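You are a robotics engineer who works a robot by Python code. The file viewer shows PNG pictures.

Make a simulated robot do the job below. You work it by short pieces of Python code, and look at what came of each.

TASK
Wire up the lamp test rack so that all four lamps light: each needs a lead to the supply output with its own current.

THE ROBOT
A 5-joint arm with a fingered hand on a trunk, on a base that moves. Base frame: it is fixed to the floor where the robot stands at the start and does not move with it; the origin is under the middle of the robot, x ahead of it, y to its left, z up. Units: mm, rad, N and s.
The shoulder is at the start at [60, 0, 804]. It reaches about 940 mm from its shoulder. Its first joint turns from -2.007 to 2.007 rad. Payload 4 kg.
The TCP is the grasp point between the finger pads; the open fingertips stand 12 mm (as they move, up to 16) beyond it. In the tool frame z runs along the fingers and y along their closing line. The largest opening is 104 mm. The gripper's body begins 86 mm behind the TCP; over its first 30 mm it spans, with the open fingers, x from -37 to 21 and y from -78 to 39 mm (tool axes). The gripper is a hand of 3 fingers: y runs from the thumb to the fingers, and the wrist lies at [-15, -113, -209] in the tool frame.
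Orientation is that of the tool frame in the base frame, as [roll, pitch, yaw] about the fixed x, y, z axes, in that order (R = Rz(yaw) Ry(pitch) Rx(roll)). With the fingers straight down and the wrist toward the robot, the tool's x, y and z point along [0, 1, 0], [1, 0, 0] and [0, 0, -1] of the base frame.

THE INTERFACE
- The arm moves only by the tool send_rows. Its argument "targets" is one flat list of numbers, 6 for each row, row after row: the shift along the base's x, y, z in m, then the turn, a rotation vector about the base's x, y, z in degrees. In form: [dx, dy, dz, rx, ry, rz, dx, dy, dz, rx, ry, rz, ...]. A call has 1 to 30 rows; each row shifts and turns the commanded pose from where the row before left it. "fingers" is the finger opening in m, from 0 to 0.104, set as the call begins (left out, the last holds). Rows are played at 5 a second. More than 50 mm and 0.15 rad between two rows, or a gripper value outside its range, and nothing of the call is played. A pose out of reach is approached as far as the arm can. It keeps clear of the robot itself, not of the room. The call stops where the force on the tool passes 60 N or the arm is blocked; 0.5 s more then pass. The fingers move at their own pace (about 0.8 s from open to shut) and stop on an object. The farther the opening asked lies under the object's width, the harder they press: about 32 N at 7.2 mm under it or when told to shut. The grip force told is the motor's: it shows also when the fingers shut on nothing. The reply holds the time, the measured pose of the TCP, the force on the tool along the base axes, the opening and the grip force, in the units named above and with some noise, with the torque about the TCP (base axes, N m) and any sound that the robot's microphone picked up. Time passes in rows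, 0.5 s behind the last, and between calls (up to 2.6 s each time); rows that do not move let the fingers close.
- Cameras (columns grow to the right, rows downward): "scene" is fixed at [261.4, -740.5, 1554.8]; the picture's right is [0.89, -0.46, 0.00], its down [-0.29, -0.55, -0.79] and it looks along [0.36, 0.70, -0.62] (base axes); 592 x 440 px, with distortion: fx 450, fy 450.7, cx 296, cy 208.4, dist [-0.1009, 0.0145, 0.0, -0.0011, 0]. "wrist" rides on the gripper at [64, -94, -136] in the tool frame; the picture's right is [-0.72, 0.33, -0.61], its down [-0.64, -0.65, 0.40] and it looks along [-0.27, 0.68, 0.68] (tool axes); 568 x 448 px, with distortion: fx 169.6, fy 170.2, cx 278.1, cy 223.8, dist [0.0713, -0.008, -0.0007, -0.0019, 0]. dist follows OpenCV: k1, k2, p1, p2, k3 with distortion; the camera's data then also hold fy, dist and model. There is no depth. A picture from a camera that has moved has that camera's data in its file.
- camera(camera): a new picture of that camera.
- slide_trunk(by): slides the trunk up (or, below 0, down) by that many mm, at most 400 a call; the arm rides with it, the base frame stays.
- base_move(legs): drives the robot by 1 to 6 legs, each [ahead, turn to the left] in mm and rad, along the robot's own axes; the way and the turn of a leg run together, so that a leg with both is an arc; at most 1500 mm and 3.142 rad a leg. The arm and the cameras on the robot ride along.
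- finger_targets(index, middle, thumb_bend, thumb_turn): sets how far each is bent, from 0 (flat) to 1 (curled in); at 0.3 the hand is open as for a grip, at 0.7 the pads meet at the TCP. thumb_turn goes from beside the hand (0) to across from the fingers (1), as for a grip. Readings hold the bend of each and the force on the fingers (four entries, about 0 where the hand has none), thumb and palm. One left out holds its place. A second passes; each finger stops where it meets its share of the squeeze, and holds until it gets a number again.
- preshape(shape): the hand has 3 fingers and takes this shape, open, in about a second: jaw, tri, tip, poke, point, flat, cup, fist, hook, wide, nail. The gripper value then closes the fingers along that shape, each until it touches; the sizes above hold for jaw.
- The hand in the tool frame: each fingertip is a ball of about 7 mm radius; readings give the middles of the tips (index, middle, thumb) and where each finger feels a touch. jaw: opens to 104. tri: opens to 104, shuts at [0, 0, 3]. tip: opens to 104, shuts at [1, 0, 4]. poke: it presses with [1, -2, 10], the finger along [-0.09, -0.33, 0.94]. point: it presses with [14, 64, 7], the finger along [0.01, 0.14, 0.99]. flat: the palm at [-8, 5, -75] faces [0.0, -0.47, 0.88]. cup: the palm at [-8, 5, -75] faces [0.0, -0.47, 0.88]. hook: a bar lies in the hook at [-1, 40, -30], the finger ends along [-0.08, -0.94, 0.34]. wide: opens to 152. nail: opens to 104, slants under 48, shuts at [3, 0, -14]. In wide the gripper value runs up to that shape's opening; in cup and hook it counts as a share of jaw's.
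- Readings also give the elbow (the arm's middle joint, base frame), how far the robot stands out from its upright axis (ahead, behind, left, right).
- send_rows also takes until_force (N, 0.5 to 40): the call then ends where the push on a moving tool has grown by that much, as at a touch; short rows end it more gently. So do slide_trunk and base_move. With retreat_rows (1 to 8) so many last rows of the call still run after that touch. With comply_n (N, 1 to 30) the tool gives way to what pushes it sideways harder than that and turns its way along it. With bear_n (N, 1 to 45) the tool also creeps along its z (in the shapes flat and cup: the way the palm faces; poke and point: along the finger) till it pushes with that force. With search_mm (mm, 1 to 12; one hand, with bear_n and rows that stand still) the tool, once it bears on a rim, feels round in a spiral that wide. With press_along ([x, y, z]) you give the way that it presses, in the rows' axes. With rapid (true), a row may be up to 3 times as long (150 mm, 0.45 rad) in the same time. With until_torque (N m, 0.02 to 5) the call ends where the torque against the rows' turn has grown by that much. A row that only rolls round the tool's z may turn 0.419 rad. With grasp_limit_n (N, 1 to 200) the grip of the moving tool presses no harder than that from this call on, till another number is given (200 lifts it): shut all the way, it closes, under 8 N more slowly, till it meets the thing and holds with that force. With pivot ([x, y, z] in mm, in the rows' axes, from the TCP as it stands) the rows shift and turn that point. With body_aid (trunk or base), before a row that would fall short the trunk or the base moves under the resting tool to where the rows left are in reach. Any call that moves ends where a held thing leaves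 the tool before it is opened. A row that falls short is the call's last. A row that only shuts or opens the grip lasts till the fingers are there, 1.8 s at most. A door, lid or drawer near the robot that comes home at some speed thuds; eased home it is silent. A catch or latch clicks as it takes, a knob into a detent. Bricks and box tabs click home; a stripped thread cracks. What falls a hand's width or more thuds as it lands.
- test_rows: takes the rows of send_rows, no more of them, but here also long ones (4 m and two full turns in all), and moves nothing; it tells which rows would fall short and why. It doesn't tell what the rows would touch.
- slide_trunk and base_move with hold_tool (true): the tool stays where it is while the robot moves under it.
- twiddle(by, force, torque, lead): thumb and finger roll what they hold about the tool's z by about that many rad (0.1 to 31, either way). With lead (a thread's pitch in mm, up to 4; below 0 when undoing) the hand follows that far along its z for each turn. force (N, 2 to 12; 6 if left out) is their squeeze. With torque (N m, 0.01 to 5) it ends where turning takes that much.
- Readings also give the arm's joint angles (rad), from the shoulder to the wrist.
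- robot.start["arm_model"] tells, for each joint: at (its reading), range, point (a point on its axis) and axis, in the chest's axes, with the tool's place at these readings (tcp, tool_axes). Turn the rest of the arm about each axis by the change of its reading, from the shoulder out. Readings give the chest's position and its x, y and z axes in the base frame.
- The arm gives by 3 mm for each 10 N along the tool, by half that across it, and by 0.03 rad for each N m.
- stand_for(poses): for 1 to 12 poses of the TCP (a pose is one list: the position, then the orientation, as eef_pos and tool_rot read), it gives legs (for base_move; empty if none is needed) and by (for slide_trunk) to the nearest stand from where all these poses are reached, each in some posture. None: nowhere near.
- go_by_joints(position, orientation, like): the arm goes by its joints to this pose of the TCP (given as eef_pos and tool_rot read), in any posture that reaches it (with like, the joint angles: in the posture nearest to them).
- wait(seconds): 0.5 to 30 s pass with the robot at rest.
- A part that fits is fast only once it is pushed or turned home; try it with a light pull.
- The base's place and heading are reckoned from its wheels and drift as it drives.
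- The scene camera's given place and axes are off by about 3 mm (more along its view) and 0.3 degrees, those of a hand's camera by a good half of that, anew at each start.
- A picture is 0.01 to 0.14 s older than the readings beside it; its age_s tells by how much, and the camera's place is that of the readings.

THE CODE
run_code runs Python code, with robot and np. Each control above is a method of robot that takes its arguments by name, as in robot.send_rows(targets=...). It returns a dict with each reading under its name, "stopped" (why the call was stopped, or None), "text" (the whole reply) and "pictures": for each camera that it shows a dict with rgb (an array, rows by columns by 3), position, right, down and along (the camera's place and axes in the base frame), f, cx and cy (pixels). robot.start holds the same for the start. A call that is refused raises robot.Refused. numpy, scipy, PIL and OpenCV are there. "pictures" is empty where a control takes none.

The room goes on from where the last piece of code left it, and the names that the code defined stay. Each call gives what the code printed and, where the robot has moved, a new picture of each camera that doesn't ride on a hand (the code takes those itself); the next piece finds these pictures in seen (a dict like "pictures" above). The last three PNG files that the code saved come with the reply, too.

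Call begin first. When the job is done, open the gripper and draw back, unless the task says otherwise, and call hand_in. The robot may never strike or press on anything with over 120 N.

Request:
begin()

```text
The code runs in /workdir/runs/start0.
time_s: 0.0
eef_pos: [176.3, -249.0, 1202.4]
tool_rot: [-3.141, -0.005, 0.376]
contact_force: [-0.5, -0.1, 0.2]
torque: [0.01, -0.02, -0.01]
opening: 103.5
finger_force: 0.0
shape: jaw
bend: [0.3, 0.3, 0.3, 0.97]
finger forces: [0.0, 0.0, 0.1, 0.0, 0.1, 0.0]
fingertips: [[6.0, 57.9, 3.0], [-11.1, 59.5, 4.0], [-0.4, -59.2, 1.9]]
joint angles: [1.189, -0.311, 0.0, 1.112, 0.0, 1.693, 0.01]
elbow: [33.4, 63.6, 1140.1]
trunk travel left (down, up): [-317.0, 673.0]
robot x, y, heading: [0.0, -0.3, 0.002]
stands out: [286.0, 286.0, 326.0, 327.0]
chest position: [0.0, 1.5, 804.2]
chest axes: [[1.0, 0.0, 0.0], [0.0, 1.0, -0.0001], [0.0, 0.0001, 1.0]]
at 0 s; pictures: scene
```

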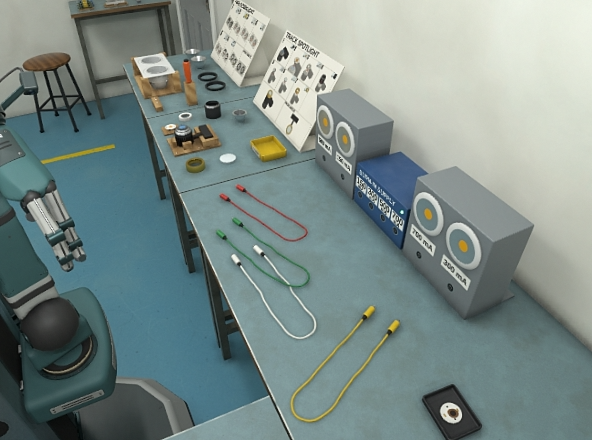

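```python
import cv2, pprint
from PIL import Image
s=robot.start
for k,v in s.items():
    if k!='pictures': print(k, v)
p=s['pictures']['scene']
print({k:v for k,v in p.items() if k!='rgb'})
im=Image.fromarray(p['rgb']); im.resize((1776,1320),Image.LANCZOS).save('a.png')
w=robot.camera(camera='wrist')
print(w['text'])
pw=w['pictures']['wrist']
print({k:v for k,v in pw.items() if k!='rgb'})
Image.fromarray(pw['rgb']).resize((1136,896),Image.LANCZOS).save('b.png')
```

```text
stopped None
text time_s: 0.0
eef_pos: [176.3, -249.0, 1202.4]
tool_rot: [-3.141, -0.005, 0.376]
contact_force: [-0.5, -0.1, 0.2]
torque: [0.01, -0.02, -0.01]
opening: 103.5
finger_force: 0.0
shape: jaw
bend: [0.3, 0.3, 0.3, 0.97]
finger forces: [0.0, 0.0, 0.1, 0.0, 0.1, 0.0]
fingertips: [[6.0, 57.9, 3.0], [-11.1, 59.5, 4.0], [-0.4, -59.2, 1.9]]
joint angles: [1.189, -0.311, 0.0, 1.112, 0.0, 1.693, 0.01]
elbow: [33.4, 63.6, 1140.1]
trunk travel left (down, up): [-317.0, 673.0]
robot x, y, heading: [0.0, -0.3, 0.002]
stands out: [286.0, 286.0, 326.0, 327.0]
chest position: [0.0, 1.5, 804.2]
chest axes: [[1.0, 0.0, 0.0], [0.0, 1.0, -0.0001], [0.0, 0.0001, 1.0]]
time_s 0.0
eef_pos [176.3, -249.0, 1202.4]
tool_rot [-3.141, -0.005, 0.376]
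contact_force [-0.5, -0.1, 0.2]
torque [0.01, -0.02, -0.01]
opening 103.5
finger_force 0.0
shape jaw
bend [0.3, 0.3, 0.3, 0.97]
finger forces [0.0, 0.0, 0.1, 0.0, 0.1, 0.0]
fingertips [[6.0, 57.9, 3.0], [-11.1, 59.5, 4.0], [-0.4, -59.2, 1.9]]
joint angles [1.189, -0.311, 0.0, 1.112, 0.0, 1.693, 0.01]
elbow [33.4, 63.6, 1140.1]
trunk travel left (down, up) [-317.0, 673.0]
robot x, y, heading [0.0, -0.3, 0.002]
stands out [286.0, 286.0, 326.0, 327.0]
chest position [0.0, 1.5, 804.2]
chest axes [[1.0, 0.0, 0.0], [0.0, 1.0, -0.0001], [0.0, 0.0001, 1.0]]
arm_model {'at': [1.18805, -0.30997, 0.0, 1.11212, 0.0, 1.69367, 0.00995], 'range': [[-1.95477, 1.95477], [-0.31416, 2.70526], [0.0, 0.0], [0.03491, 2.56563], [0.0, 0.0], [-2.00713, 2.00713], [-3.00197, 3.00197]], 'point': [[60.0, 0.0, -99.9], [60.0, -0.1, 0.1], [48.4, 28.8, 97.0], [34.6, 62.9, 334.7], [55.4, 11.4, 440.4], [120.2, -149.5, 608.0], [135.9, -188.5, 552.1]], 'axis': [[0.0, 0.0001, -1.0], [0.9276, 0.3735, 0.0], [0.0, 0.0, 0.0], [0.9276, 0.3735, 0.0], [0.0, 0.0, 0.0], [0.9276, 0.3735, 0.0], [0.2248, -0.5582, -0.7986]], 'slides': [False, False, False, False, False, False, False], 'tcp': [176.9, -249.0, 398.9], 'tool_axes': [[0.9306, 0.3661, 0.006], [0.3661, -0.9306, 0.0], [0.0056, 0.0022, -1.0]]}
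{'position': array([ 261.4, -740.5, 1554.8]), 'right': array([ 0.8866, -0.4625,  0.    ]), 'down': array([-0.2857, -0.5477, -0.7864]), 'along': array([ 0.3637,  0.6972, -0.6177]), 'f': 450.0, 'cx': 296.0, 'cy': 208.4, 'fy': 450.7, 'dist': array([-0.1009,  0.0145,  0.    , -0.0011,  0.    ]), 'model': 'radial', 'age_s': 0.126}
taken
{'position': array([ 200.8, -138.4, 1338.7]), 'right': array([-0.5526, -0.5683,  0.6095]), 'down': array([-0.8335,  0.3729, -0.4079]), 'along': array([ 0.0044, -0.7334, -0.6798]), 'f': 169.6, 'cx': 278.1, 'cy': 223.8, 'fy': 170.2, 'dist': array([ 0.0713, -0.008 , -0.0007, -0.0019,  0.    ]), 'model': 'radial', 'age_s': 0.123}
at 0 s; pictures: a.png, b.png
```

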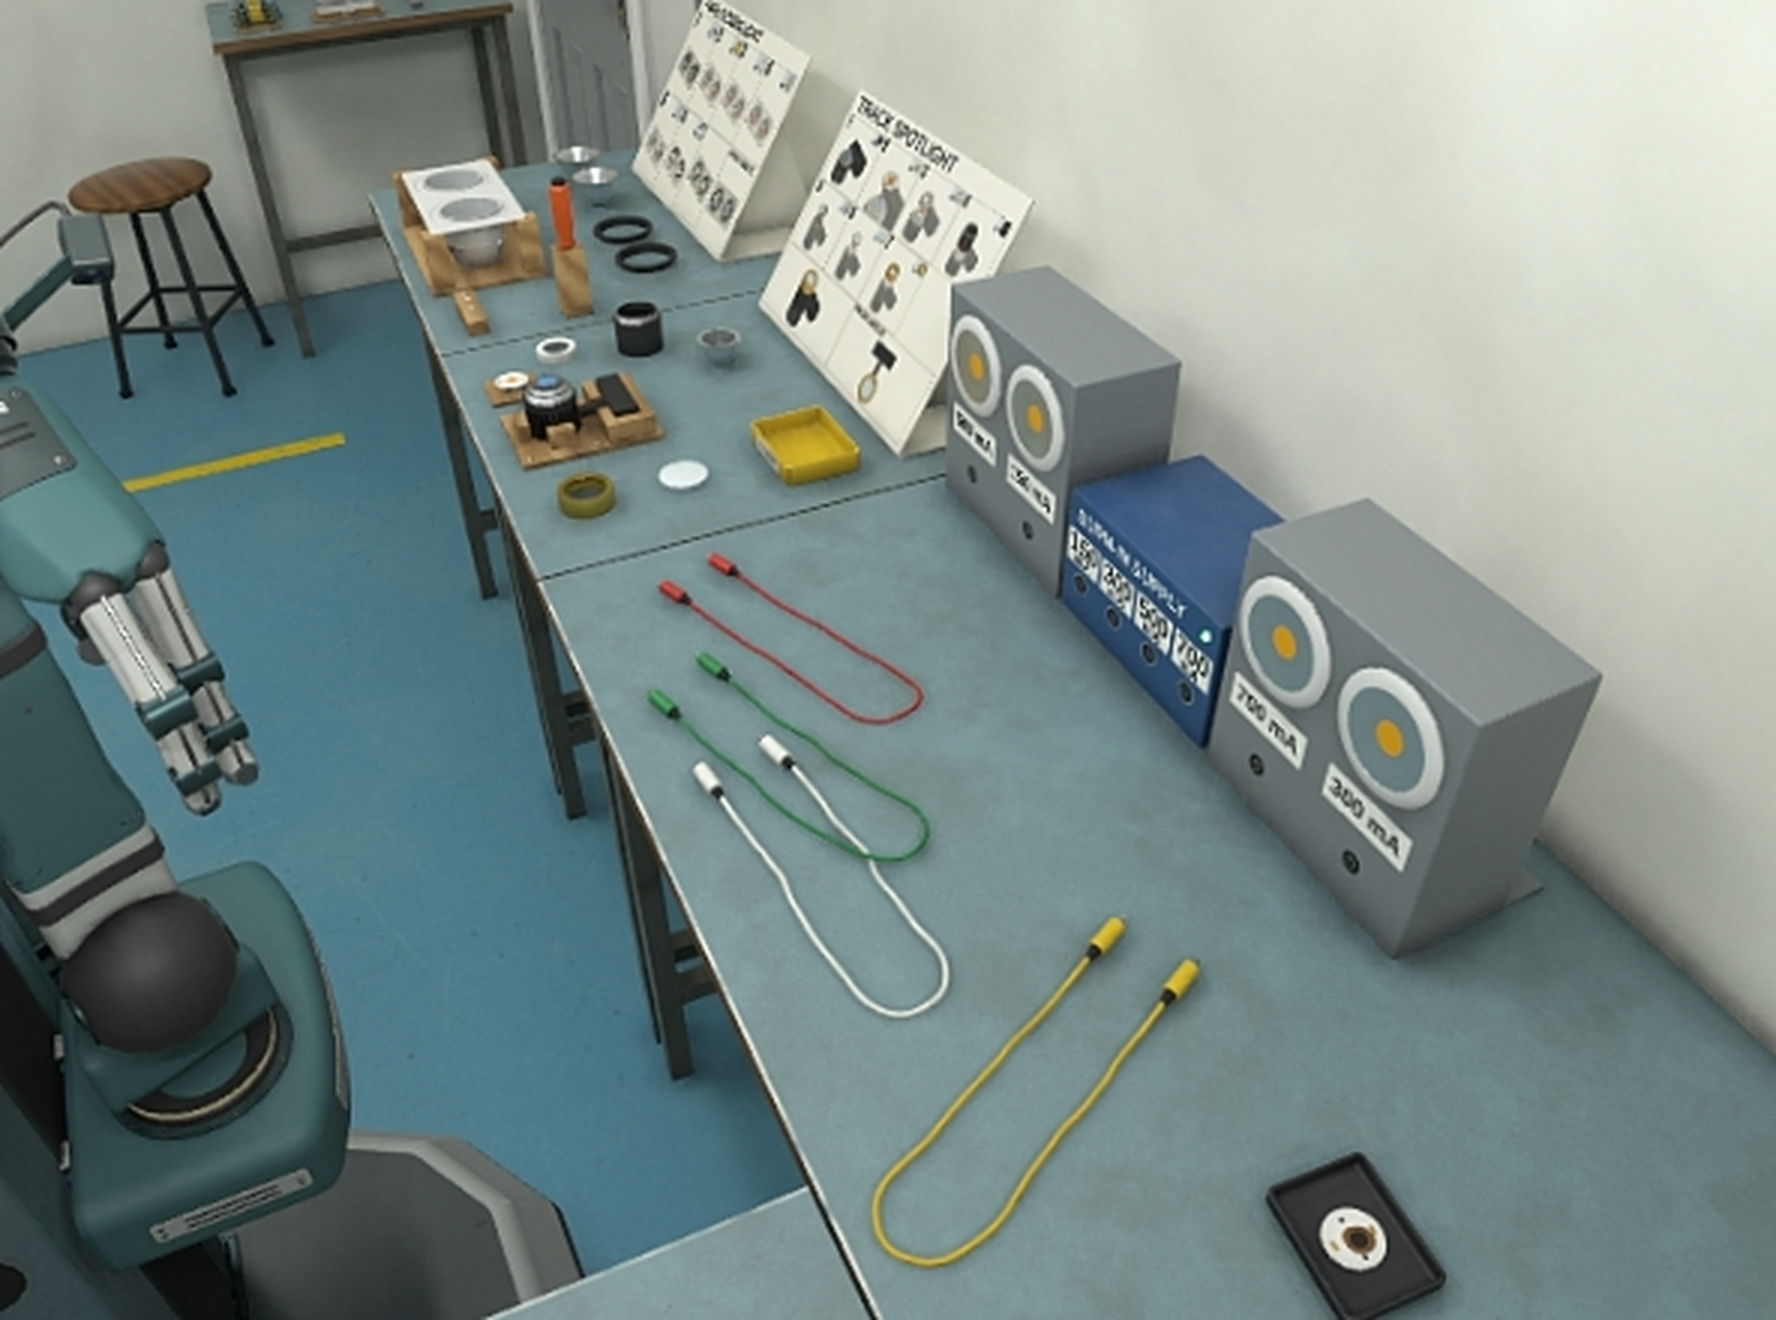

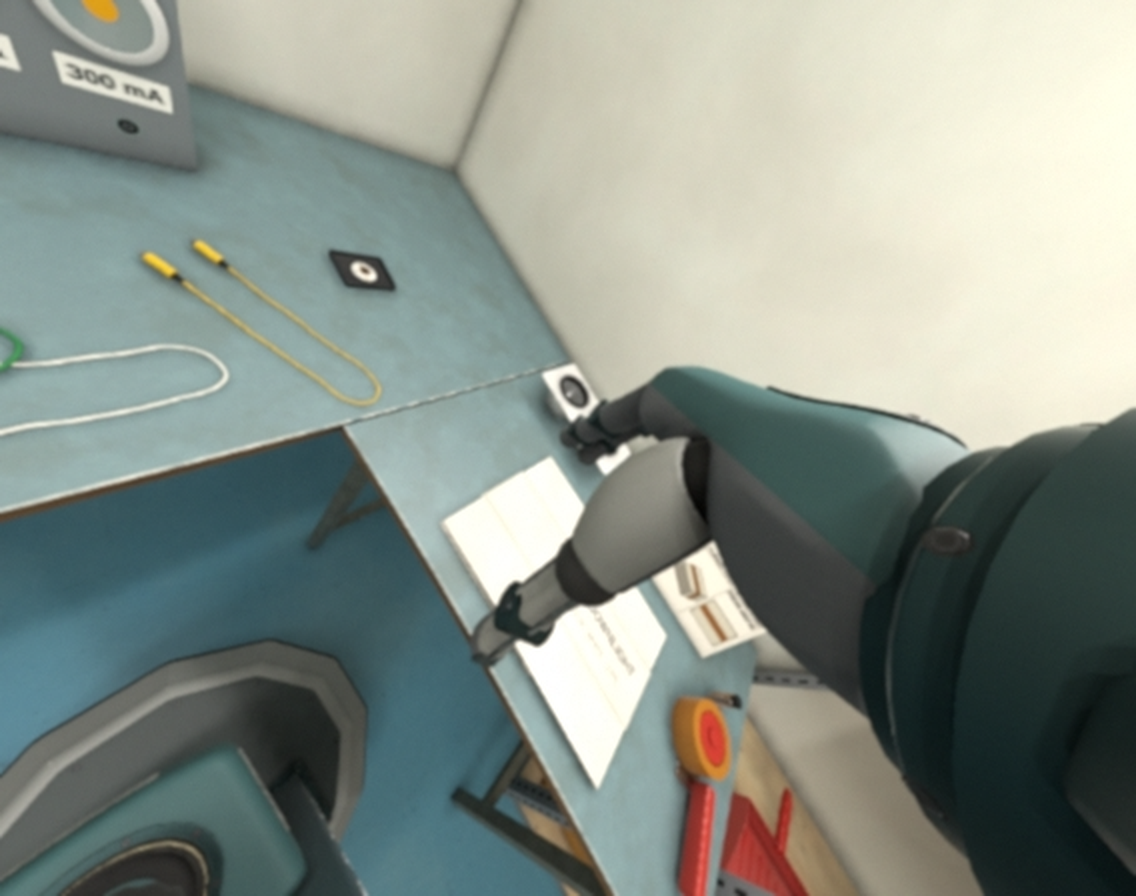

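```python
from scipy.spatial.transform import Rotation as Rot
from scipy.optimize import least_squares
np.set_printoptions(precision=3,suppress=True,linewidth=150)
def Kd(p): return np.array([[p['f'],0,p['cx']],[0,p.get('fy',p['f']),p['cy']],[0,0,1.]]), np.array(p['dist'],float)
def Rc(p): return np.array([p['right'],p['down'],p['along']],float)
def ray(p,uv):
    K,d=Kd(p)
    n=cv2.undistortPointsIter(np.array([[uv]],float),K,d,None,None,(cv2.TERM_CRITERIA_COUNT|cv2.TERM_CRITERIA_EPS,100,1e-9))[0,0]
    v=Rc(p).T@np.array([n[0],n[1],1]); return np.array(p['position'],float),v/np.linalg.norm(v)
def proj(p,X):
    K,d=Kd(p); X=np.atleast_2d(np.array(X,float))
    c=(X-p['position'])@Rc(p).T
    return cv2.projectPoints(c,np.zeros(3),np.zeros(3),K,d)[0][:,0].squeeze()
def onplane(p,uv,val,ax=2):
    o,v=ray(p,uv); return o+v*(val-o[ax])/v[ax]
def tri(obs):
    A=np.zeros((3,3));b=np.zeros(3);rs=[]
    for p,uv in obs:
        o,v=ray(p,uv);M=np.eye(3)-np.outer(v,v);A+=M;b+=M@o;rs.append((o,M))
    X=np.linalg.solve(A,b); return X,[round(float(np.linalg.norm(M@(X-o))),1) for o,M in rs]
def crop(p,u0,v0,u1,v1,sc,name,grid=True):
    im=cv2.resize(np.ascontiguousarray(p['rgb'][v0:v1,u0:u1]),None,fx=sc,fy=sc,interpolation=cv2.INTER_CUBIC)
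    if grid:
        st=10 if sc>=6 else (20 if sc>=3 else 50)
        for u in range((u0//st+1)*st,u1,st):
            x=int((u-u0+.5)*sc); cv2.line(im,(x,0),(x,8),(255,0,255),1); cv2.putText(im,str(u),(x-12,20),0,0.4,(255,0,255),1)
        for v in range((v0//st+1)*st,v1,st):
            y=int((v-v0+.5)*sc); cv2.line(im,(0,y),(8,y),(255,0,255),1); cv2.putText(im,str(v),(10,y+4),0,0.4,(255,0,255),1)
    if name: Image.fromarray(im).save(name)
    return im
S0=p;W0=pw
f3=lambda u,v:((u+.5)/3-.5,(v+.5)/3-.5)
f2=lambda u,v:((u+.5)/2-.5,(v+.5)/2-.5)
for nm,a,b in [('y1',(1107,936),(160,265)),('y2',(1182,979),(208,252)),('sock300',(1351,861),(128,126)),('corner',(1396,955),(196,169)),('disc',(1353,1238),(364,271)),('tbl',(808,1188),(346,427))]:
    print(nm,tri([(S0,f3(*a)),(W0,f2(*b))]))
crop(S0,300,80,540,330,6,'a.png')
crop(S0,200,170,420,430,5,'b.png')
```

```text
y1 (array([ 670.615, -281.444,  812.696]), [1.1, 1.1])
y2 (array([ 694.414, -335.948,  812.805]), [1.2, 1.2])
sock300 (array([ 838.186, -332.461,  851.43 ]), [1.1, 1.1])
corner (array([ 838.833, -390.582,  811.243]), [1.3, 1.3])
disc (array([ 670.105, -533.738,  814.86 ]), [0.7, 0.7])
tbl (array([ 406.554, -352.858,  806.226]), [3.6, 3.6])
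at 0 s; pictures: a.png, b.png
```

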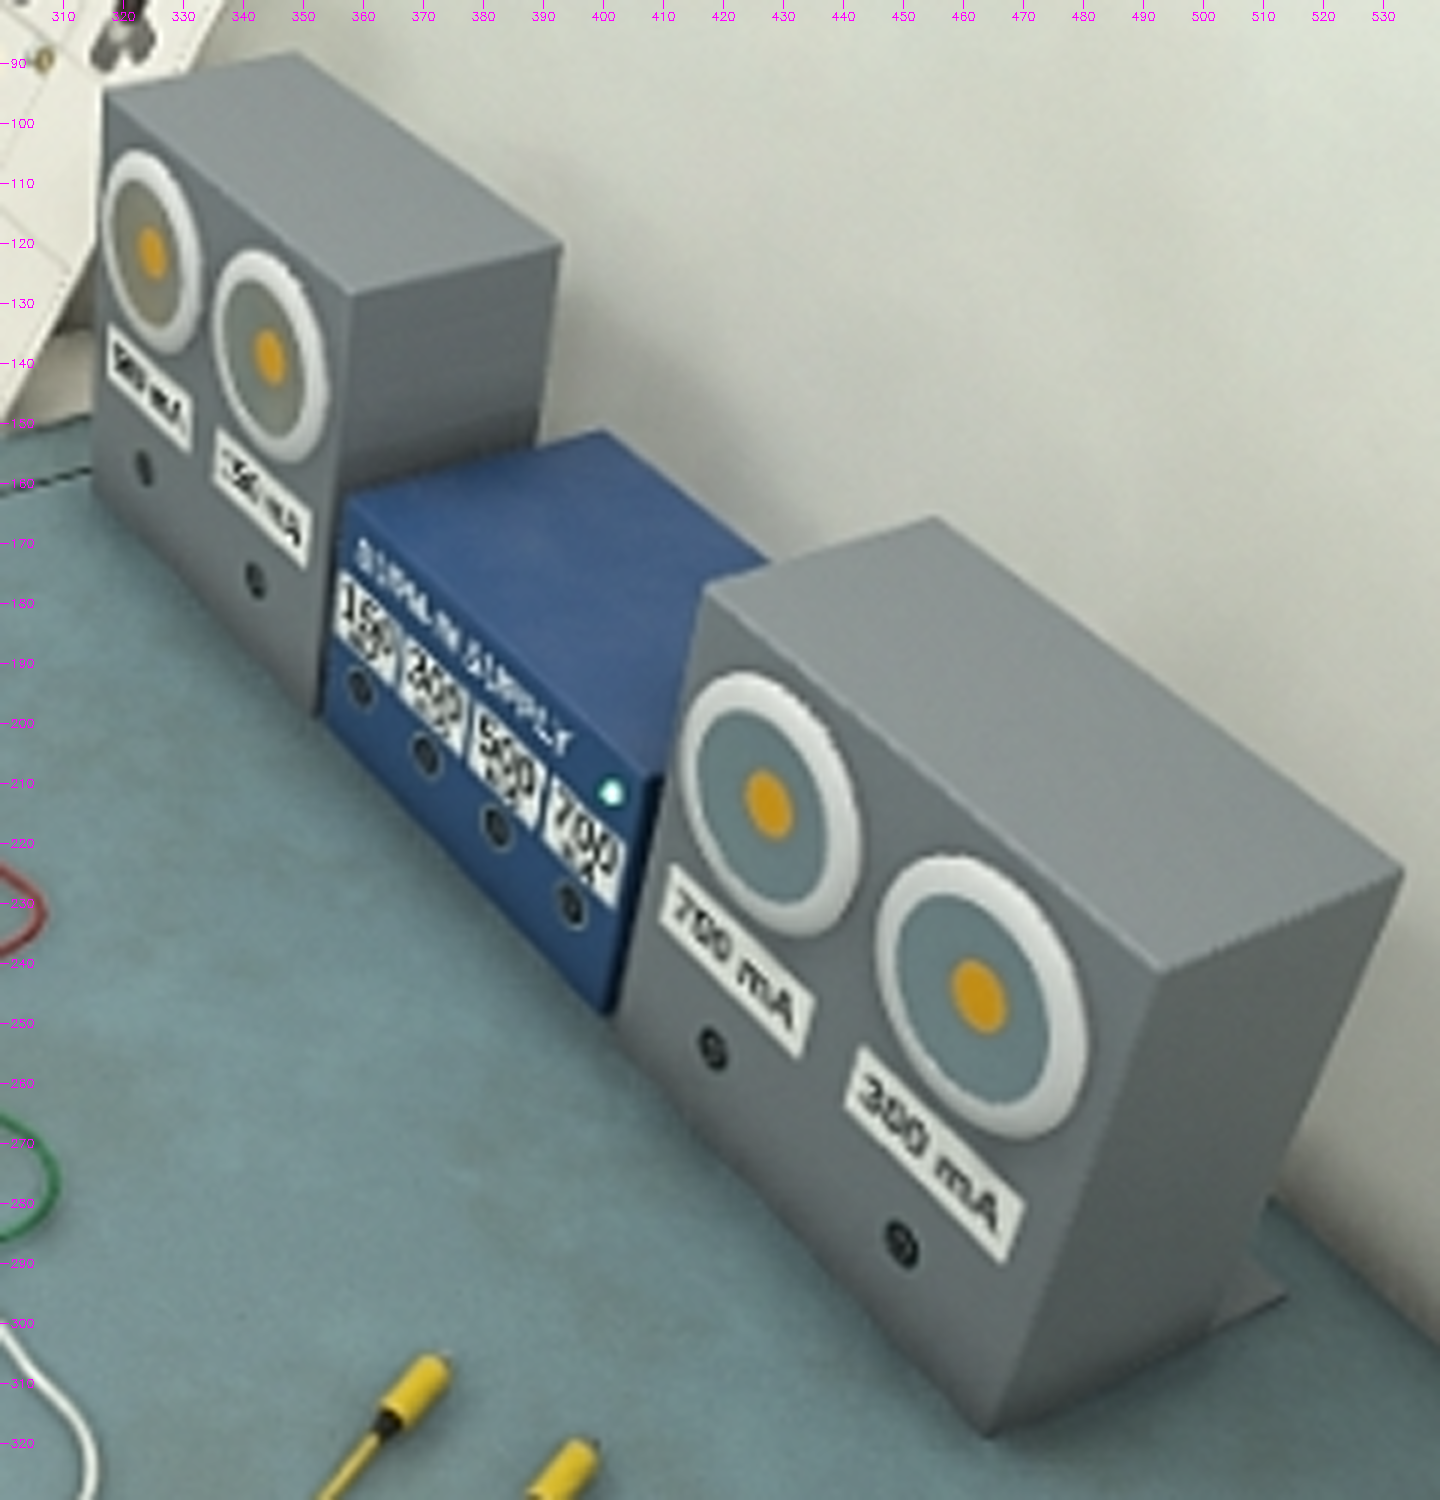

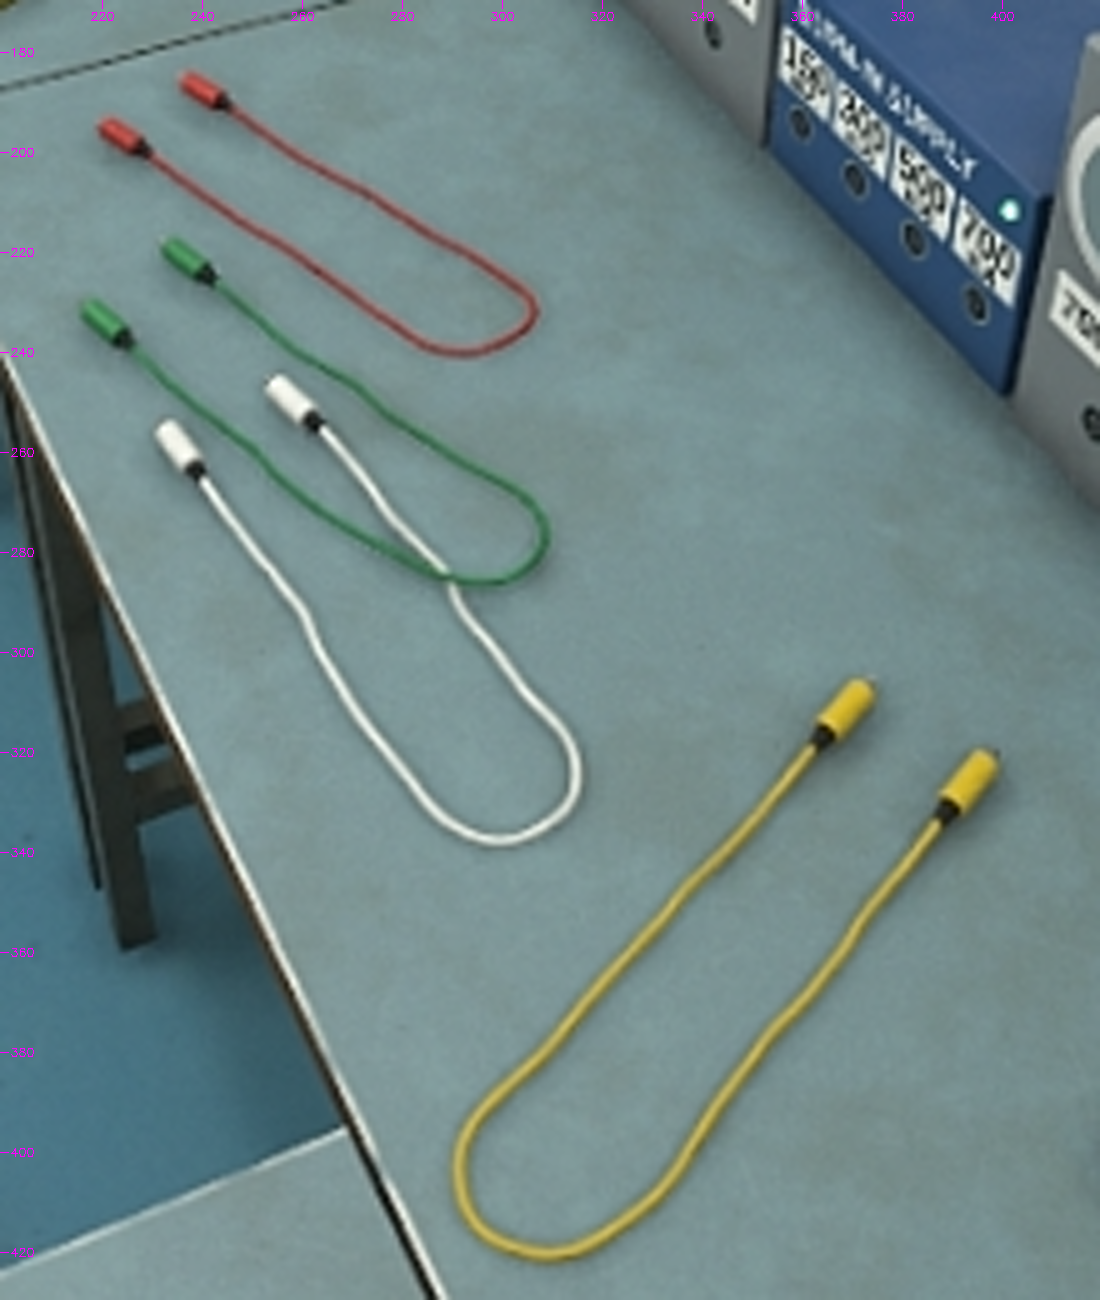

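```python
g6=lambda u,v:(300+(u+.5)/6-.5,80+(v+.5)/6-.5)
g5=lambda u,v:(200+(u+.5)/5-.5,170+(v+.5)/5-.5)
ZT=807
for nm,a in [('L bl',(93,492)),('L br',(316,718)),('S br',(605,1017)),('R bl',(617,1025)),('R br',(988,1440)),('R back',(1215,1328)),('flange',(1287,1297))]:
    print(nm,onplane(S0,g6(*a),ZT))
for nm,a in [('L500',(145,467)),('L150',(255,580)),('s150',(361,688)),('s300',(427,755)),('s500',(497,827)),('s700',(571,904)),('R700',(713,1049)),('R300',(902,1245))]:
    print(nm,onplane(S0,g6(*a),852))
for nm,a in [('top R',(1162,972)),('top S',(648,778)),('top L',(352,293))]:
    print(nm,onplane(S0,g6(*a),840,0))
pl={'r1':((185,80),(217,99)),'r2':((104,126),(140,146)),'g1':((168,246),(201,271)),'g2':((89,307),(119,334)),'w1':((274,384),(308,415)),'w2':((164,428),(191,464)),'y1':((864,688),(828,730)),'y2':((988,758),(953,804))}
for k,(a,b) in pl.items():
    A=onplane(S0,g5(*a),ZT+7);B=onplane(S0,g5(*b),ZT+7);d=A-B
    print(k,(A+B)/2,np.linalg.norm(d).round(1),np.degrees(np.arctan2(d[1],d[0])).round(1))
for a in [(540,578),(808,1188),(875,1318),(490,1318),(440,355),(1540,840),(1770,1050)]: print(a,onplane(S0,f3(*a),ZT))
for nm,a in [('r',(490,348)),('g',(520,575)),('w',(530,832)),('y',(490,1235))]: print(nm,onplane(S0,g5(*a),ZT))
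```

```text
L bl [862.932 284.46  807.   ]
L br [858.645  67.831 807.   ]
S br [ 852.686 -155.28   807.   ]
R bl [ 854.094 -161.333  807.   ]
R br [ 839.359 -390.094  807.   ]
R back [ 949.419 -393.246  807.   ]
flange [ 984.898 -396.015  807.   ]
L500 [860.871 231.021 852.   ]
L150 [856.043 121.735 852.   ]
s150 [852.396  28.432 852.   ]
s300 [850.472 -24.763 852.   ]
s500 [848.242 -78.208 852.   ]
s700 [ 845.757 -131.579  852.   ]
R700 [ 842.528 -223.777  852.   ]
R300 [ 838.06  -332.817  852.   ]
top R [ 840.    -389.348 1025.185]
top S [ 840.    -165.763  941.925]
top L [ 840.      45.14  1041.439]
r1 [600.547 254.415 814.   ] 27.3 109.6
r2 [545.22  233.596 814.   ] 29.0 112.8
g1 [536.888 118.985 814.   ] 27.7 106.1
g2 [483.27   92.498 814.   ] 26.9 103.6
w1 [543.143  -2.838 814.   ] 27.8 101.9
w2 [483.208  -7.295 814.   ] 28.2 94.9
y1 [ 671.892 -281.01   814.   ] 28.2 23.5
y2 [ 695.504 -335.457  814.   ] 28.9 24.0
(540, 578) [443.258 321.458 807.   ]
(808, 1188) [ 410.003 -352.065  807.   ]
(875, 1318) [ 409.587 -440.222  807.   ]
(490, 1318) [ 218.767 -344.271  807.   ]
(440, 355) [462.012 835.872 807.   ]
(1540, 840) [1020.823 -360.705  807.   ]
(1770, 1050) [1012.201 -574.276  807.   ]
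r [648.209  -7.58  807.   ]
g [ 590.27  -146.605  807.   ]
w [ 528.928 -269.133  807.   ]
y [ 436.978 -410.283  807.   ]
at 0 s; pictures: none, as the robot has not moved
```

```python
AM=s['arm_model']
WT=np.array([-15.4,-113.4,-209.1]); AX=np.array([0,0.6018,0.7986])
L1=np.hypot(67.8,334.7);L2=np.hypot(229,273.3)
A1_0=np.arctan2(334.7,-67.8);A2_0=np.arctan2(273.3,229);A3_0=np.arctan2(-0.7986,0.6018)
Q0=np.array(AM['at']);RNG=np.array(AM['range'])
last=dict(s)
def upd(r):
    global last
    if 'eef_pos' in r: last=r
    return r
def pose(r=None):
    r=r or last
    return np.array(r['eef_pos'],float),Rot.from_euler('xyz',r['tool_rot']).as_matrix()
def shoulder(r=None):
    r=r or last
    return np.array(r['chest position'])+60*np.array(r['chest axes'][0])
def hd(r=None):
    r=r or last
    return r['robot x, y, heading'][2]
def fk(q,S=None,h0=None):
    S=shoulder() if S is None else S; h0=hd() if h0 is None else h0
    R=np.eye(3);t=np.zeros(3);pts=[]
    for i in range(7):
        a=np.array(AM['axis'][i]);pt=np.array(AM['point'][i]);pts.append(R@pt+t)
        if np.linalg.norm(a)<.5: continue
        Ri=Rot.from_rotvec(a/np.linalg.norm(a)*(q[i]-Q0[i])).as_matrix()
        t=t+R@(pt-Ri@pt);R=R@Ri
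    Rz=Rot.from_euler('z',h0).as_matrix();o=np.array([60,0,0])
    Rt=Rot.from_matrix(np.array(AM['tool_axes']).T).as_matrix()
    return S+Rz@(R@np.array(AM['tcp'])+t-o),Rz@R@Rt,[S+Rz@(x-o) for x in pts]
for dq in [1,3,5]:
    q=Q0.copy();q[dq]+=.1;P_,R_,pts=fk(q);print(dq,P_,R_@AX)
def resid(P,R,S=None):
    S=shoulder() if S is None else S
    W=P+R@WT-S;h=np.arctan2(W[1],W[0]);n=np.array([-np.sin(h),np.cos(h),0])
    return float(n@(R@AX))
print(resid(*pose()),fk(last['joint angles'])[:2],pose())
```

```text
1 [ 191.828 -282.897 1173.698] [ 0.195 -0.481 -0.855]
3 [ 179.161 -251.62  1168.589] [ 0.195 -0.481 -0.855]
5 [ 169.349 -227.392 1192.816] [ 0.195 -0.481 -0.855]
0.004937191369667521 (array([ 177.059, -247.119, 1203.5  ]), array([[ 0.93 ,  0.367,  0.006],
       [ 0.367, -0.93 ,  0.001],
       [ 0.006,  0.002, -1.   ]])) (array([ 176.3, -249. , 1202.4]), array([[ 0.93 ,  0.367,  0.004],
       [ 0.367, -0.93 ,  0.002],
       [ 0.005, -0.001, -1.   ]]))
at 0 s; pictures: none, as the robot has not moved
```

```python
Rt0=Rot.from_matrix(np.array(AM['tool_axes']).T).as_matrix()
def wrap(a): return (a+np.pi)%(2*np.pi)-np.pi
def ik(P,R,S=None,h0=None):
    S=shoulder() if S is None else S; h0=hd() if h0 is None else h0
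    W=P+R@WT-S;h=np.arctan2(W[1],W[0]);u=np.array([np.cos(h),np.sin(h),0])
    r=np.hypot(W[0],W[1]);z=W[2];D=np.hypot(r,z)
    if D>L1+L2-.5: return None
    a1=np.arctan2(z,r)+np.arccos((L1**2+D**2-L2**2)/(2*L1*D))
    a2=np.arctan2(z-L1*np.sin(a1),r-L1*np.cos(a1))
    a=R@AX;a3=np.arctan2(a[2],a@u)
    q=Q0.copy();q[0]=-wrap(h-h0);q[1]+=A1_0-a1;q[3]+=(a1-a2)-(A1_0-A2_0);q[5]=wrap(Q0[5]+(a2-a3)-(A2_0-A3_0))
    R0=fk(q,S,h0)[1];rv=Rot.from_matrix(R@R0.T).as_rotvec();q[6]+=rv@a
    return q
def okq(q,m=0.03): return q is not None and all(RNG[i,0]+m<=q[i]<=RNG[i,1]-m for i in (0,1,3,5,6))
def Rdown(h):
    y=np.array([np.cos(h),np.sin(h),0]);z=np.array([0,0,-1.]);return np.column_stack([np.cross(y,z),y,z])
def fix(P,R,axis,S=None,off=np.zeros(3)):
    """turn R about world axis through P (P = place of tool point off) till the arm can take it"""
    from scipy.optimize import newton
    axis=np.array(axis,float);axis/=np.linalg.norm(axis)
    def RR(a): return Rot.from_rotvec(axis*a).as_matrix()@R
    def f(a): return resid(P-RR(a)@off,RR(a),S)
    a=least_squares(lambda x:[f(x[0]),1e-5*x[0]],[0.],xtol=1e-12,ftol=1e-12,gtol=1e-12).x[0]
    return P-RR(a)@off,RR(a),a
def rows_of(path,P0,R0):
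    out=[]
    for P,R in path:
        out+=list((P-P0)/1000)+list(np.degrees(Rot.from_matrix(R@R0.T).as_rotvec()));P0,R0=P,R
    return [float(x) for x in out]
def brief(r):
    print('t',r.get('time_s'),'P',r['eef_pos'],'rot',r['tool_rot'],'F',r['contact_force'],'T',r['torque'],'open',r['opening'],'ff',r['finger_force'],'stop',r['stopped'])
    for l in r['text'].split('\n'):
        if not any(l.startswith(k) for k in KEYS): print('   >',l)
KEYS=[k for k in s if k not in('text','pictures','stopped')]
def jpath(q1,step=30,astep=.1):
    q0=np.array(last['joint angles']);N=200
    ps=[fk(q0+(q1-q0)*i/N)[:2] for i in range(N+1)]
    d=max(np.linalg.norm(ps[i+1][0]-ps[i][0])*N/step for i in range(N));a=max(Rot.from_matrix(ps[i+1][1]@ps[i][1].T).magnitude()*N/astep for i in range(N))
    n=max(1,int(np.ceil(max(d,a))))
    return [fk(q0+(q1-q0)*i/n)[:2] for i in range(1,n+1)]
def play(path,quiet=False,**kw):
    P0,R0=pose()
    rows=rows_of(path,P0,R0)
    for i in range(0,len(rows),180):
        r=upd(robot.send_rows(targets=rows[i:i+180],**kw))
        if r['stopped']: break
    if not quiet: brief(r)
    return r
def wcam():
    r=robot.camera(camera='wrist');p=r['pictures']['wrist'];p['pose']=pose();p['last']=last;return p
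def scam(): return robot.camera(camera='scene')['pictures']['scene']
def show(p,name,sc=2): crop(p,0,0,p['rgb'].shape[1],p['rgb'].shape[0],sc,name)
print(ik(*pose()),last['joint angles'])
P,R,_=fix(np.array([500,0,1000.]),Rdown(0),[0,0,1]);q=ik(P,R);print(q,okq(q))
pa=jpath(q);print(len(pa),[x[0].round() for x in pa[::3]])
print(robot.test_rows(targets=rows_of(pa,*pose()))['text'])
```

```text
[ 1.198 -0.309  0.     1.115  0.     1.691  0.002] [1.189, -0.311, 0.0, 1.112, 0.0, 1.693, 0.01]
[ 0.04  -0.182  0.     1.676  0.     1.002 -0.   ] True
19 [array([ 197., -251., 1195.]), array([ 260., -250., 1169.]), array([ 325., -231., 1140.]), array([ 385., -195., 1108.]), array([ 437., -142., 1073.]), array([ 477.,  -76., 1037.]), array([ 500.,   -0., 1000.])]
every row is in reach
fingertips at the last pose, as now bent (base frame): [[558.0, 3.0, 997.0], [559.0, -14.0, 996.0], [441.0, 2.0, 998.0]]
at 0 s; pictures: scene
```

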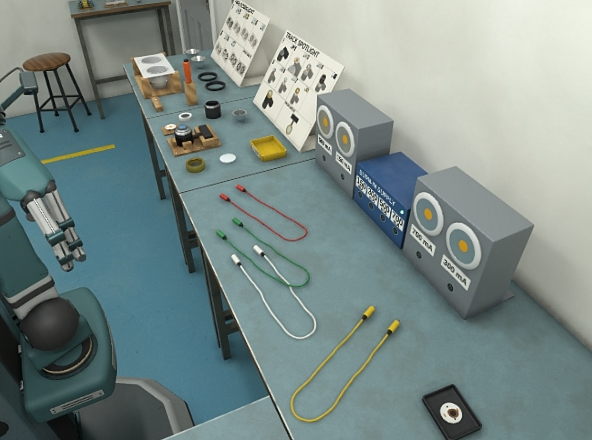

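```python
def goj(P,R,step=30,astep=.1,quiet=False,**kw):
    q=ik(P,R); assert okq(q,0.0),q
    pa=jpath(q,step,astep); pa[-1]=(P,R)
    return play(pa,quiet=quiet,**kw)
P,R,_=fix(np.array([430,-330,1220.]),Rdown(-0.7),[0,0,1]);print(ik(P,R))
goj(P,R)
ims=[];ims2=[]
def snap(half=60,sc=4):
    a=scam();P,R=pose();u,v=proj(a,P-R[:,2]*35).astype(int)
    ims.append(crop(a,u-half,v-half,u+half,v+half,sc,None,False))
    b=wcam();ims2.append(crop(b,220,160,400,340,3,None,False))
for shp in ['jaw','tip','nail']:
    r=upd(robot.preshape(shape=shp))
    for o in [0.06,0.035,0.015]:
        r=upd(robot.send_rows(targets=[0]*18,fingers=o));print(shp,o,r['opening'],r['bend'],r['fingertips']);snap()
def tile(L,n,name):
    L=list(L)
    while len(L)%n: L.append(np.zeros_like(L[0]))
    Image.fromarray(np.vstack([np.hstack(L[i:i+n]) for i in range(0,len(L),n)])).save(name)
tile(ims,3,'a.png');tile(ims2,3,'b.png')
```

```text
None
Traceback (most recent call last):
  File "code6", line 7, in <module>
    goj(P,R)
    ~~~^^^^^
  File "code6", line 3, in goj
    q=ik(P,R); assert okq(q,0.0),q
                      ~~~^^^^^^^
AssertionError: None
at 0 s; pictures: none, as the robot has not moved
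```

```python
r=upd(robot.slide_trunk(by=200));brief(r);print(r['chest position'])
P,R,_=fix(np.array([430,-330,1220.]),Rdown(-0.7),[0,0,1]);print(ik(P,R),P)
goj(P,R)
ims=[];ims2=[]
def snap(half=60,sc=4):
    a=scam();P,R=pose();u,v=proj(a,P-R[:,2]*35).astype(int)
    ims.append(crop(a,u-half,v-half,u+half,v+half,sc,None,False))
    b=wcam();ims2.append(crop(b,220,160,400,340,3,None,False))
def tile(L,n,name):
    L=list(L)
    while len(L)%n: L.append(np.zeros_like(L[0]))
    Image.fromarray(np.vstack([np.hstack(L[i:i+n]) for i in range(0,len(L),n)])).save(name)
for shp in ['jaw','tip','nail']:
    r=upd(robot.preshape(shape=shp))
    for o in [0.06,0.035,0.015]:
        r=upd(robot.send_rows(targets=[0]*18,fingers=o));print(shp,o,r['opening'],r['bend'],r['fingertips']);snap()
tile(ims,3,'a.png');tile(ims2,3,'b.png')
```

```text
t 3.0 P [177.3, -248.8, 1402.6] rot [-3.141, -0.005, 0.376] F [-0.6, 0.0, 0.6] T [-0.02, -0.02, 0.0] open 103.5 ff 0.1 stop None
[-0.7, 0.5, 1000.2]
[ 0.761  0.001  0.     1.421  0.     1.074 -0.   ] [ 430. -330. 1220.]
t 5.8 P [428.5, -330.8, 1218.2] rot [-3.139, 0.0, 0.806] F [0.5, -0.6, 1.0] T [-0.02, 0.0, -0.03] open 103.5 ff 0.1 stop None
   > joints allow a turn about the tool's z of: [0.0, 0.0]
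jaw 0.06 59.7 [0.47, 0.47, 0.47, 1.0] [[5.7, 37.3, 3.2], [-10.3, 36.3, 4.0], [0.2, -36.7, 2.9]]
jaw 0.035 34.1 [0.57, 0.56, 0.57, 1.0] [[5.8, 24.0, 4.1], [-10.8, 25.7, 4.3], [-0.3, -25.8, 2.4]]
jaw 0.015 15.0 [0.64, 0.65, 0.64, 1.0] [[6.2, 14.8, 4.1], [-11.3, 13.8, 4.1], [-0.5, -16.2, 2.4]]
tip 0.06 61.7 [0.47, 0.93, 0.46, 1.0] [[0.2, 37.0, 4.0], [-8.7, -3.6, -47.0], [-0.5, -38.0, 3.4]]
tip 0.035 32.1 [0.56, 0.93, 0.58, 1.0] [[-0.5, 24.7, 4.2], [-8.7, -3.6, -47.0], [-0.8, -24.2, 3.4]]
tip 0.015 14.2 [0.64, 0.93, 0.65, 1.0] [[0.0, 13.7, 4.1], [-8.7, -3.6, -47.0], [0.5, -14.7, 2.9]]
nail 0.06 60.5 [0.5, 0.93, 0.38, 1.0] [[-0.6, 37.2, -4.8], [-8.7, -3.6, -47.0], [-0.5, -37.6, -5.6]]
nail 0.035 35.1 [0.69, 0.93, 0.47, 1.0] [[2.3, 24.7, -13.6], [-8.7, -3.6, -47.0], [0.8, -24.7, -15.1]]
nail 0.015 15.0 [0.73, 0.93, 0.5, 1.0] [[3.6, 15.1, -13.9], [-8.7, -3.6, -47.0], [3.1, -15.2, -15.0]]
at 21 s; pictures: scene, a.png, b.png
```

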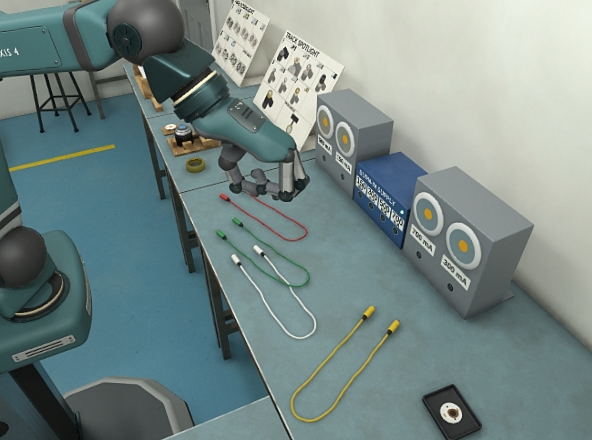

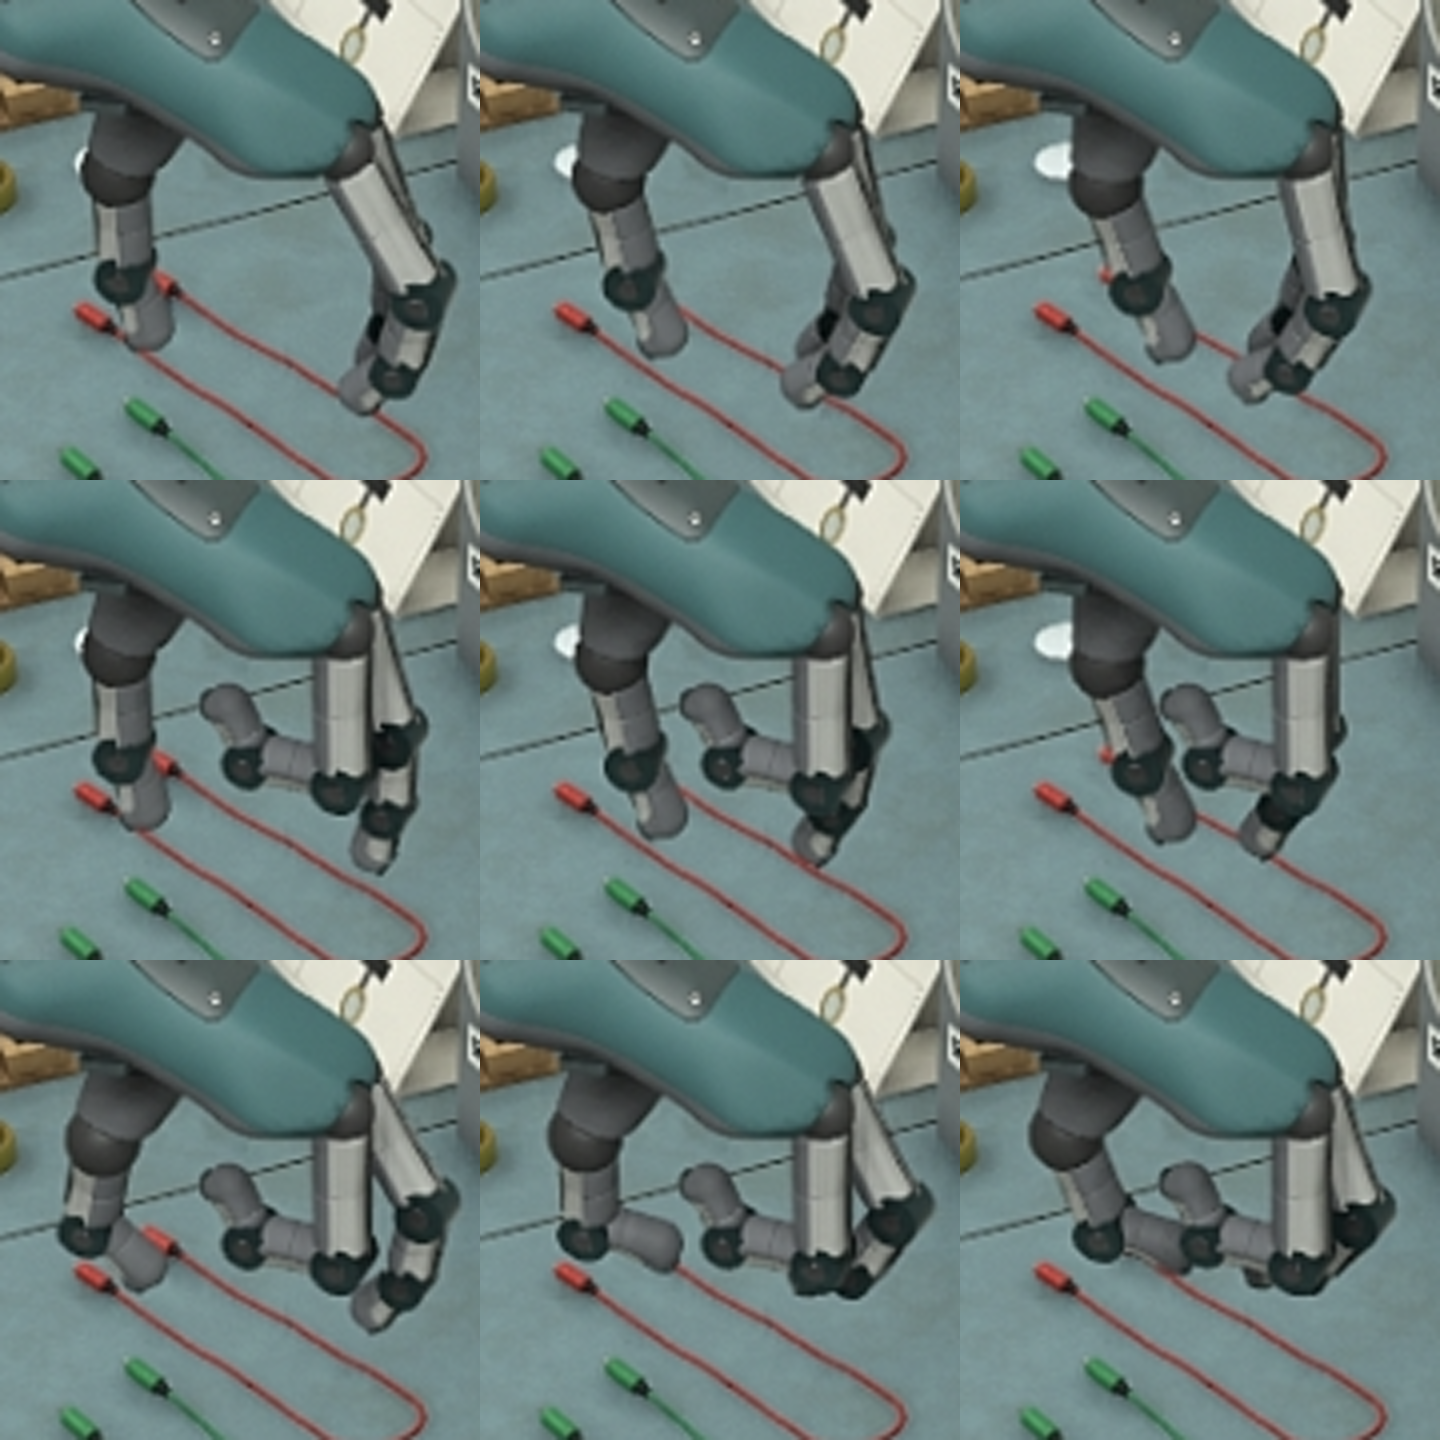

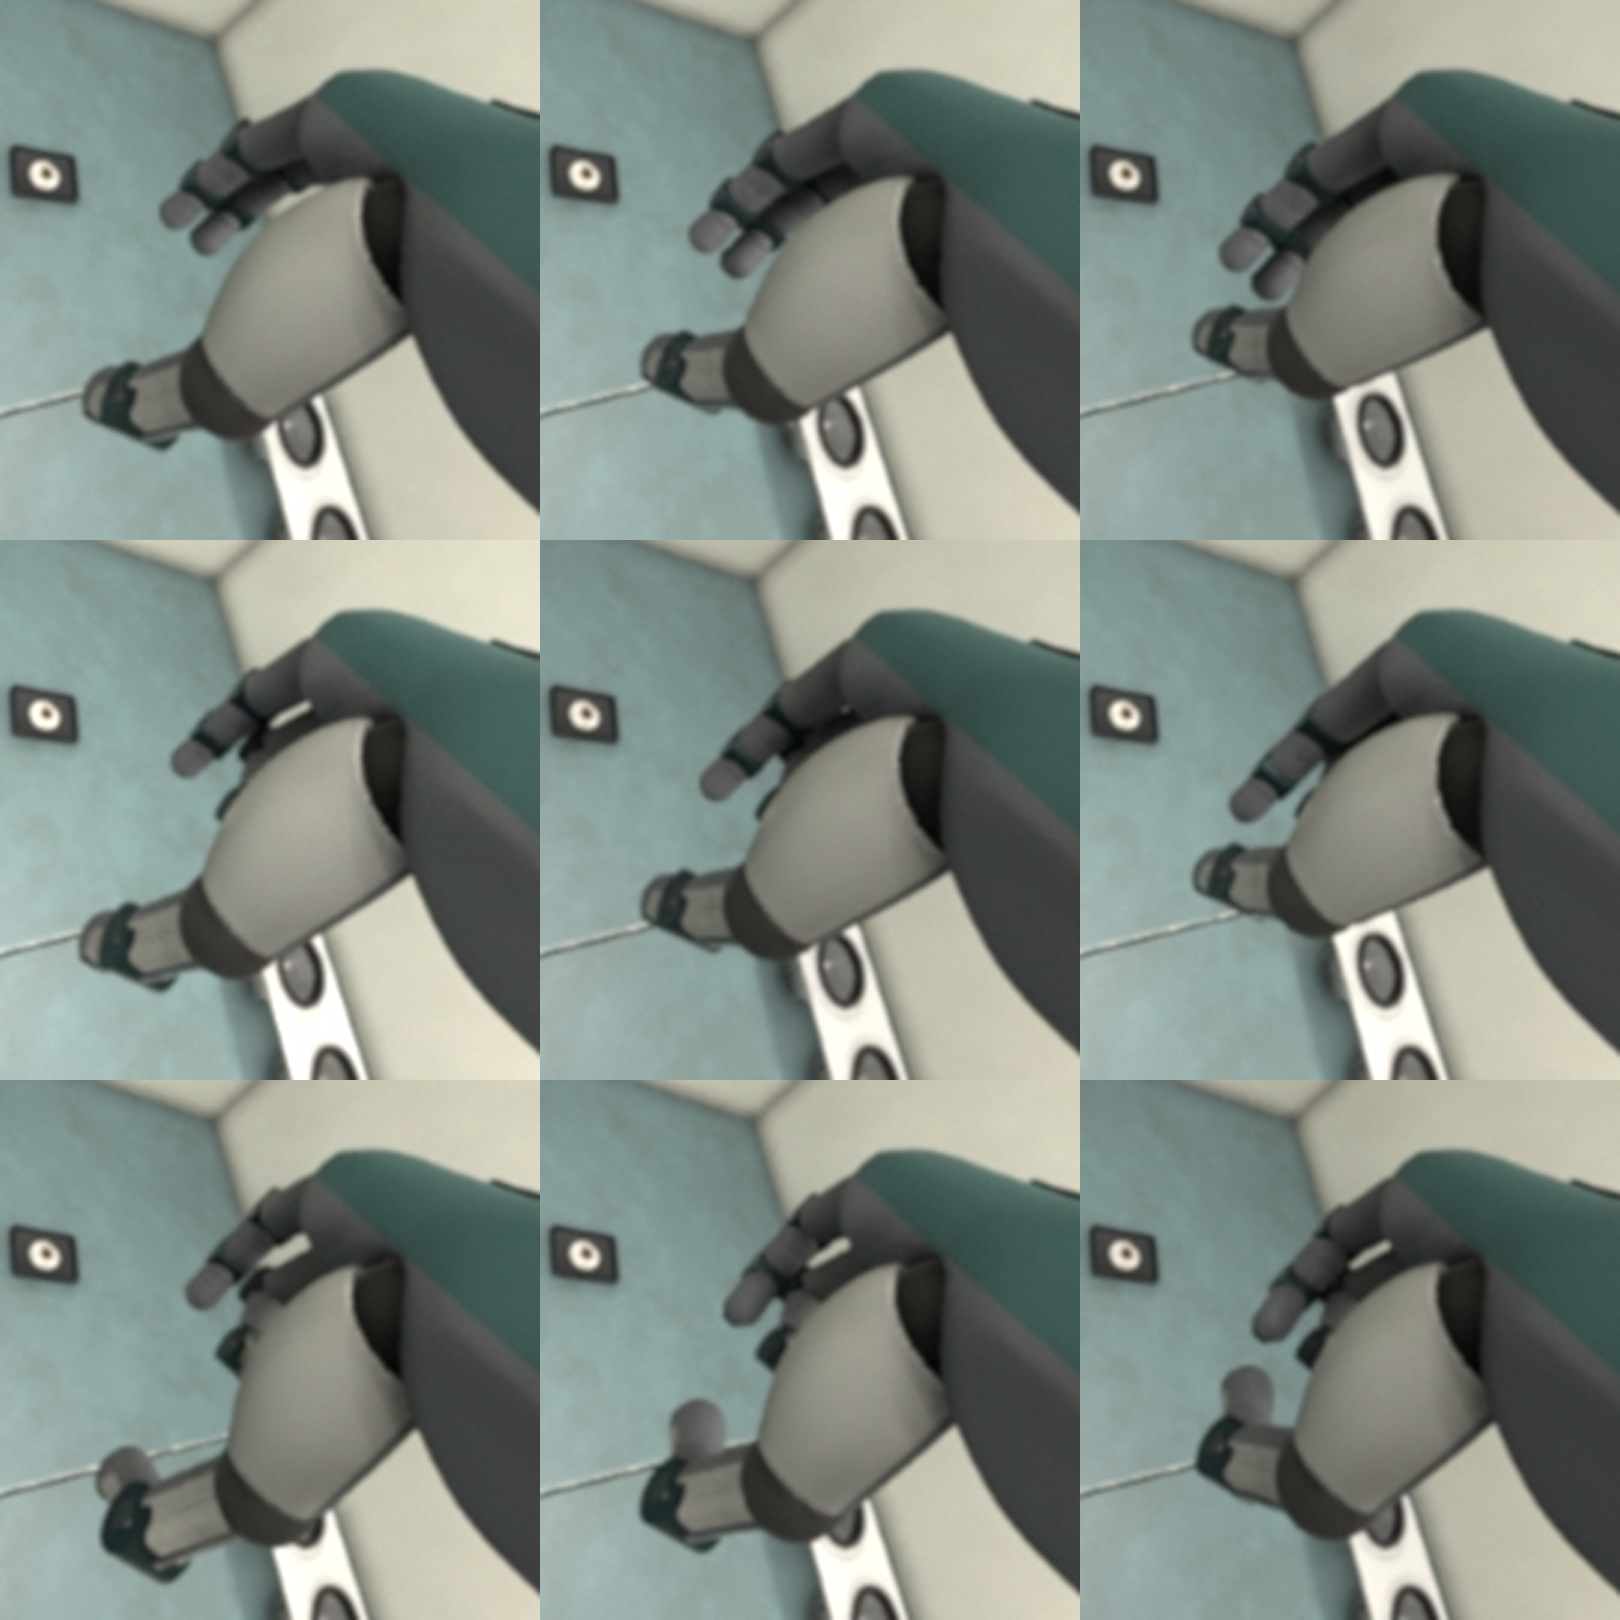

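```python
r=upd(robot.preshape(shape='tip'))
P,R,_=fix(np.array([515,-30,950.]),Rdown(0),[0,0,1]);goj(P,R,fingers=0.04)
W1=wcam();show(W1,'a.png')
P,R,_=fix(np.array([515,-20,860.]),Rdown(0),[0,0,1]);goj(P,R)
W2=wcam();show(W2,'b.png');crop(W2,180,130,380,330,6,'c.png')
print(last['chest position'])
```

```text
t 26.3 P [517.1, -28.6, 951.1] rot [3.138, 0.001, 1.474] F [-0.4, -0.3, 0.2] T [0.0, 0.0, 0.03] open 39.8 ff 0.0 stop None
   > joints allow a turn about the tool's z of: [0.0, 0.0]
t 27.6 P [514.2, -20.1, 860.0] rot [-3.141, 0.0, 1.489] F [-1.0, 0.5, 0.6] T [-0.02, 0.01, 0.01] open 39.8 ff 0.0 stop None
   > joints allow a turn about the tool's z of: [0.0, 0.0]
[-0.7, 0.6, 1000.2]
at 28 s; pictures: scene, a.png, b.png, c.png
```

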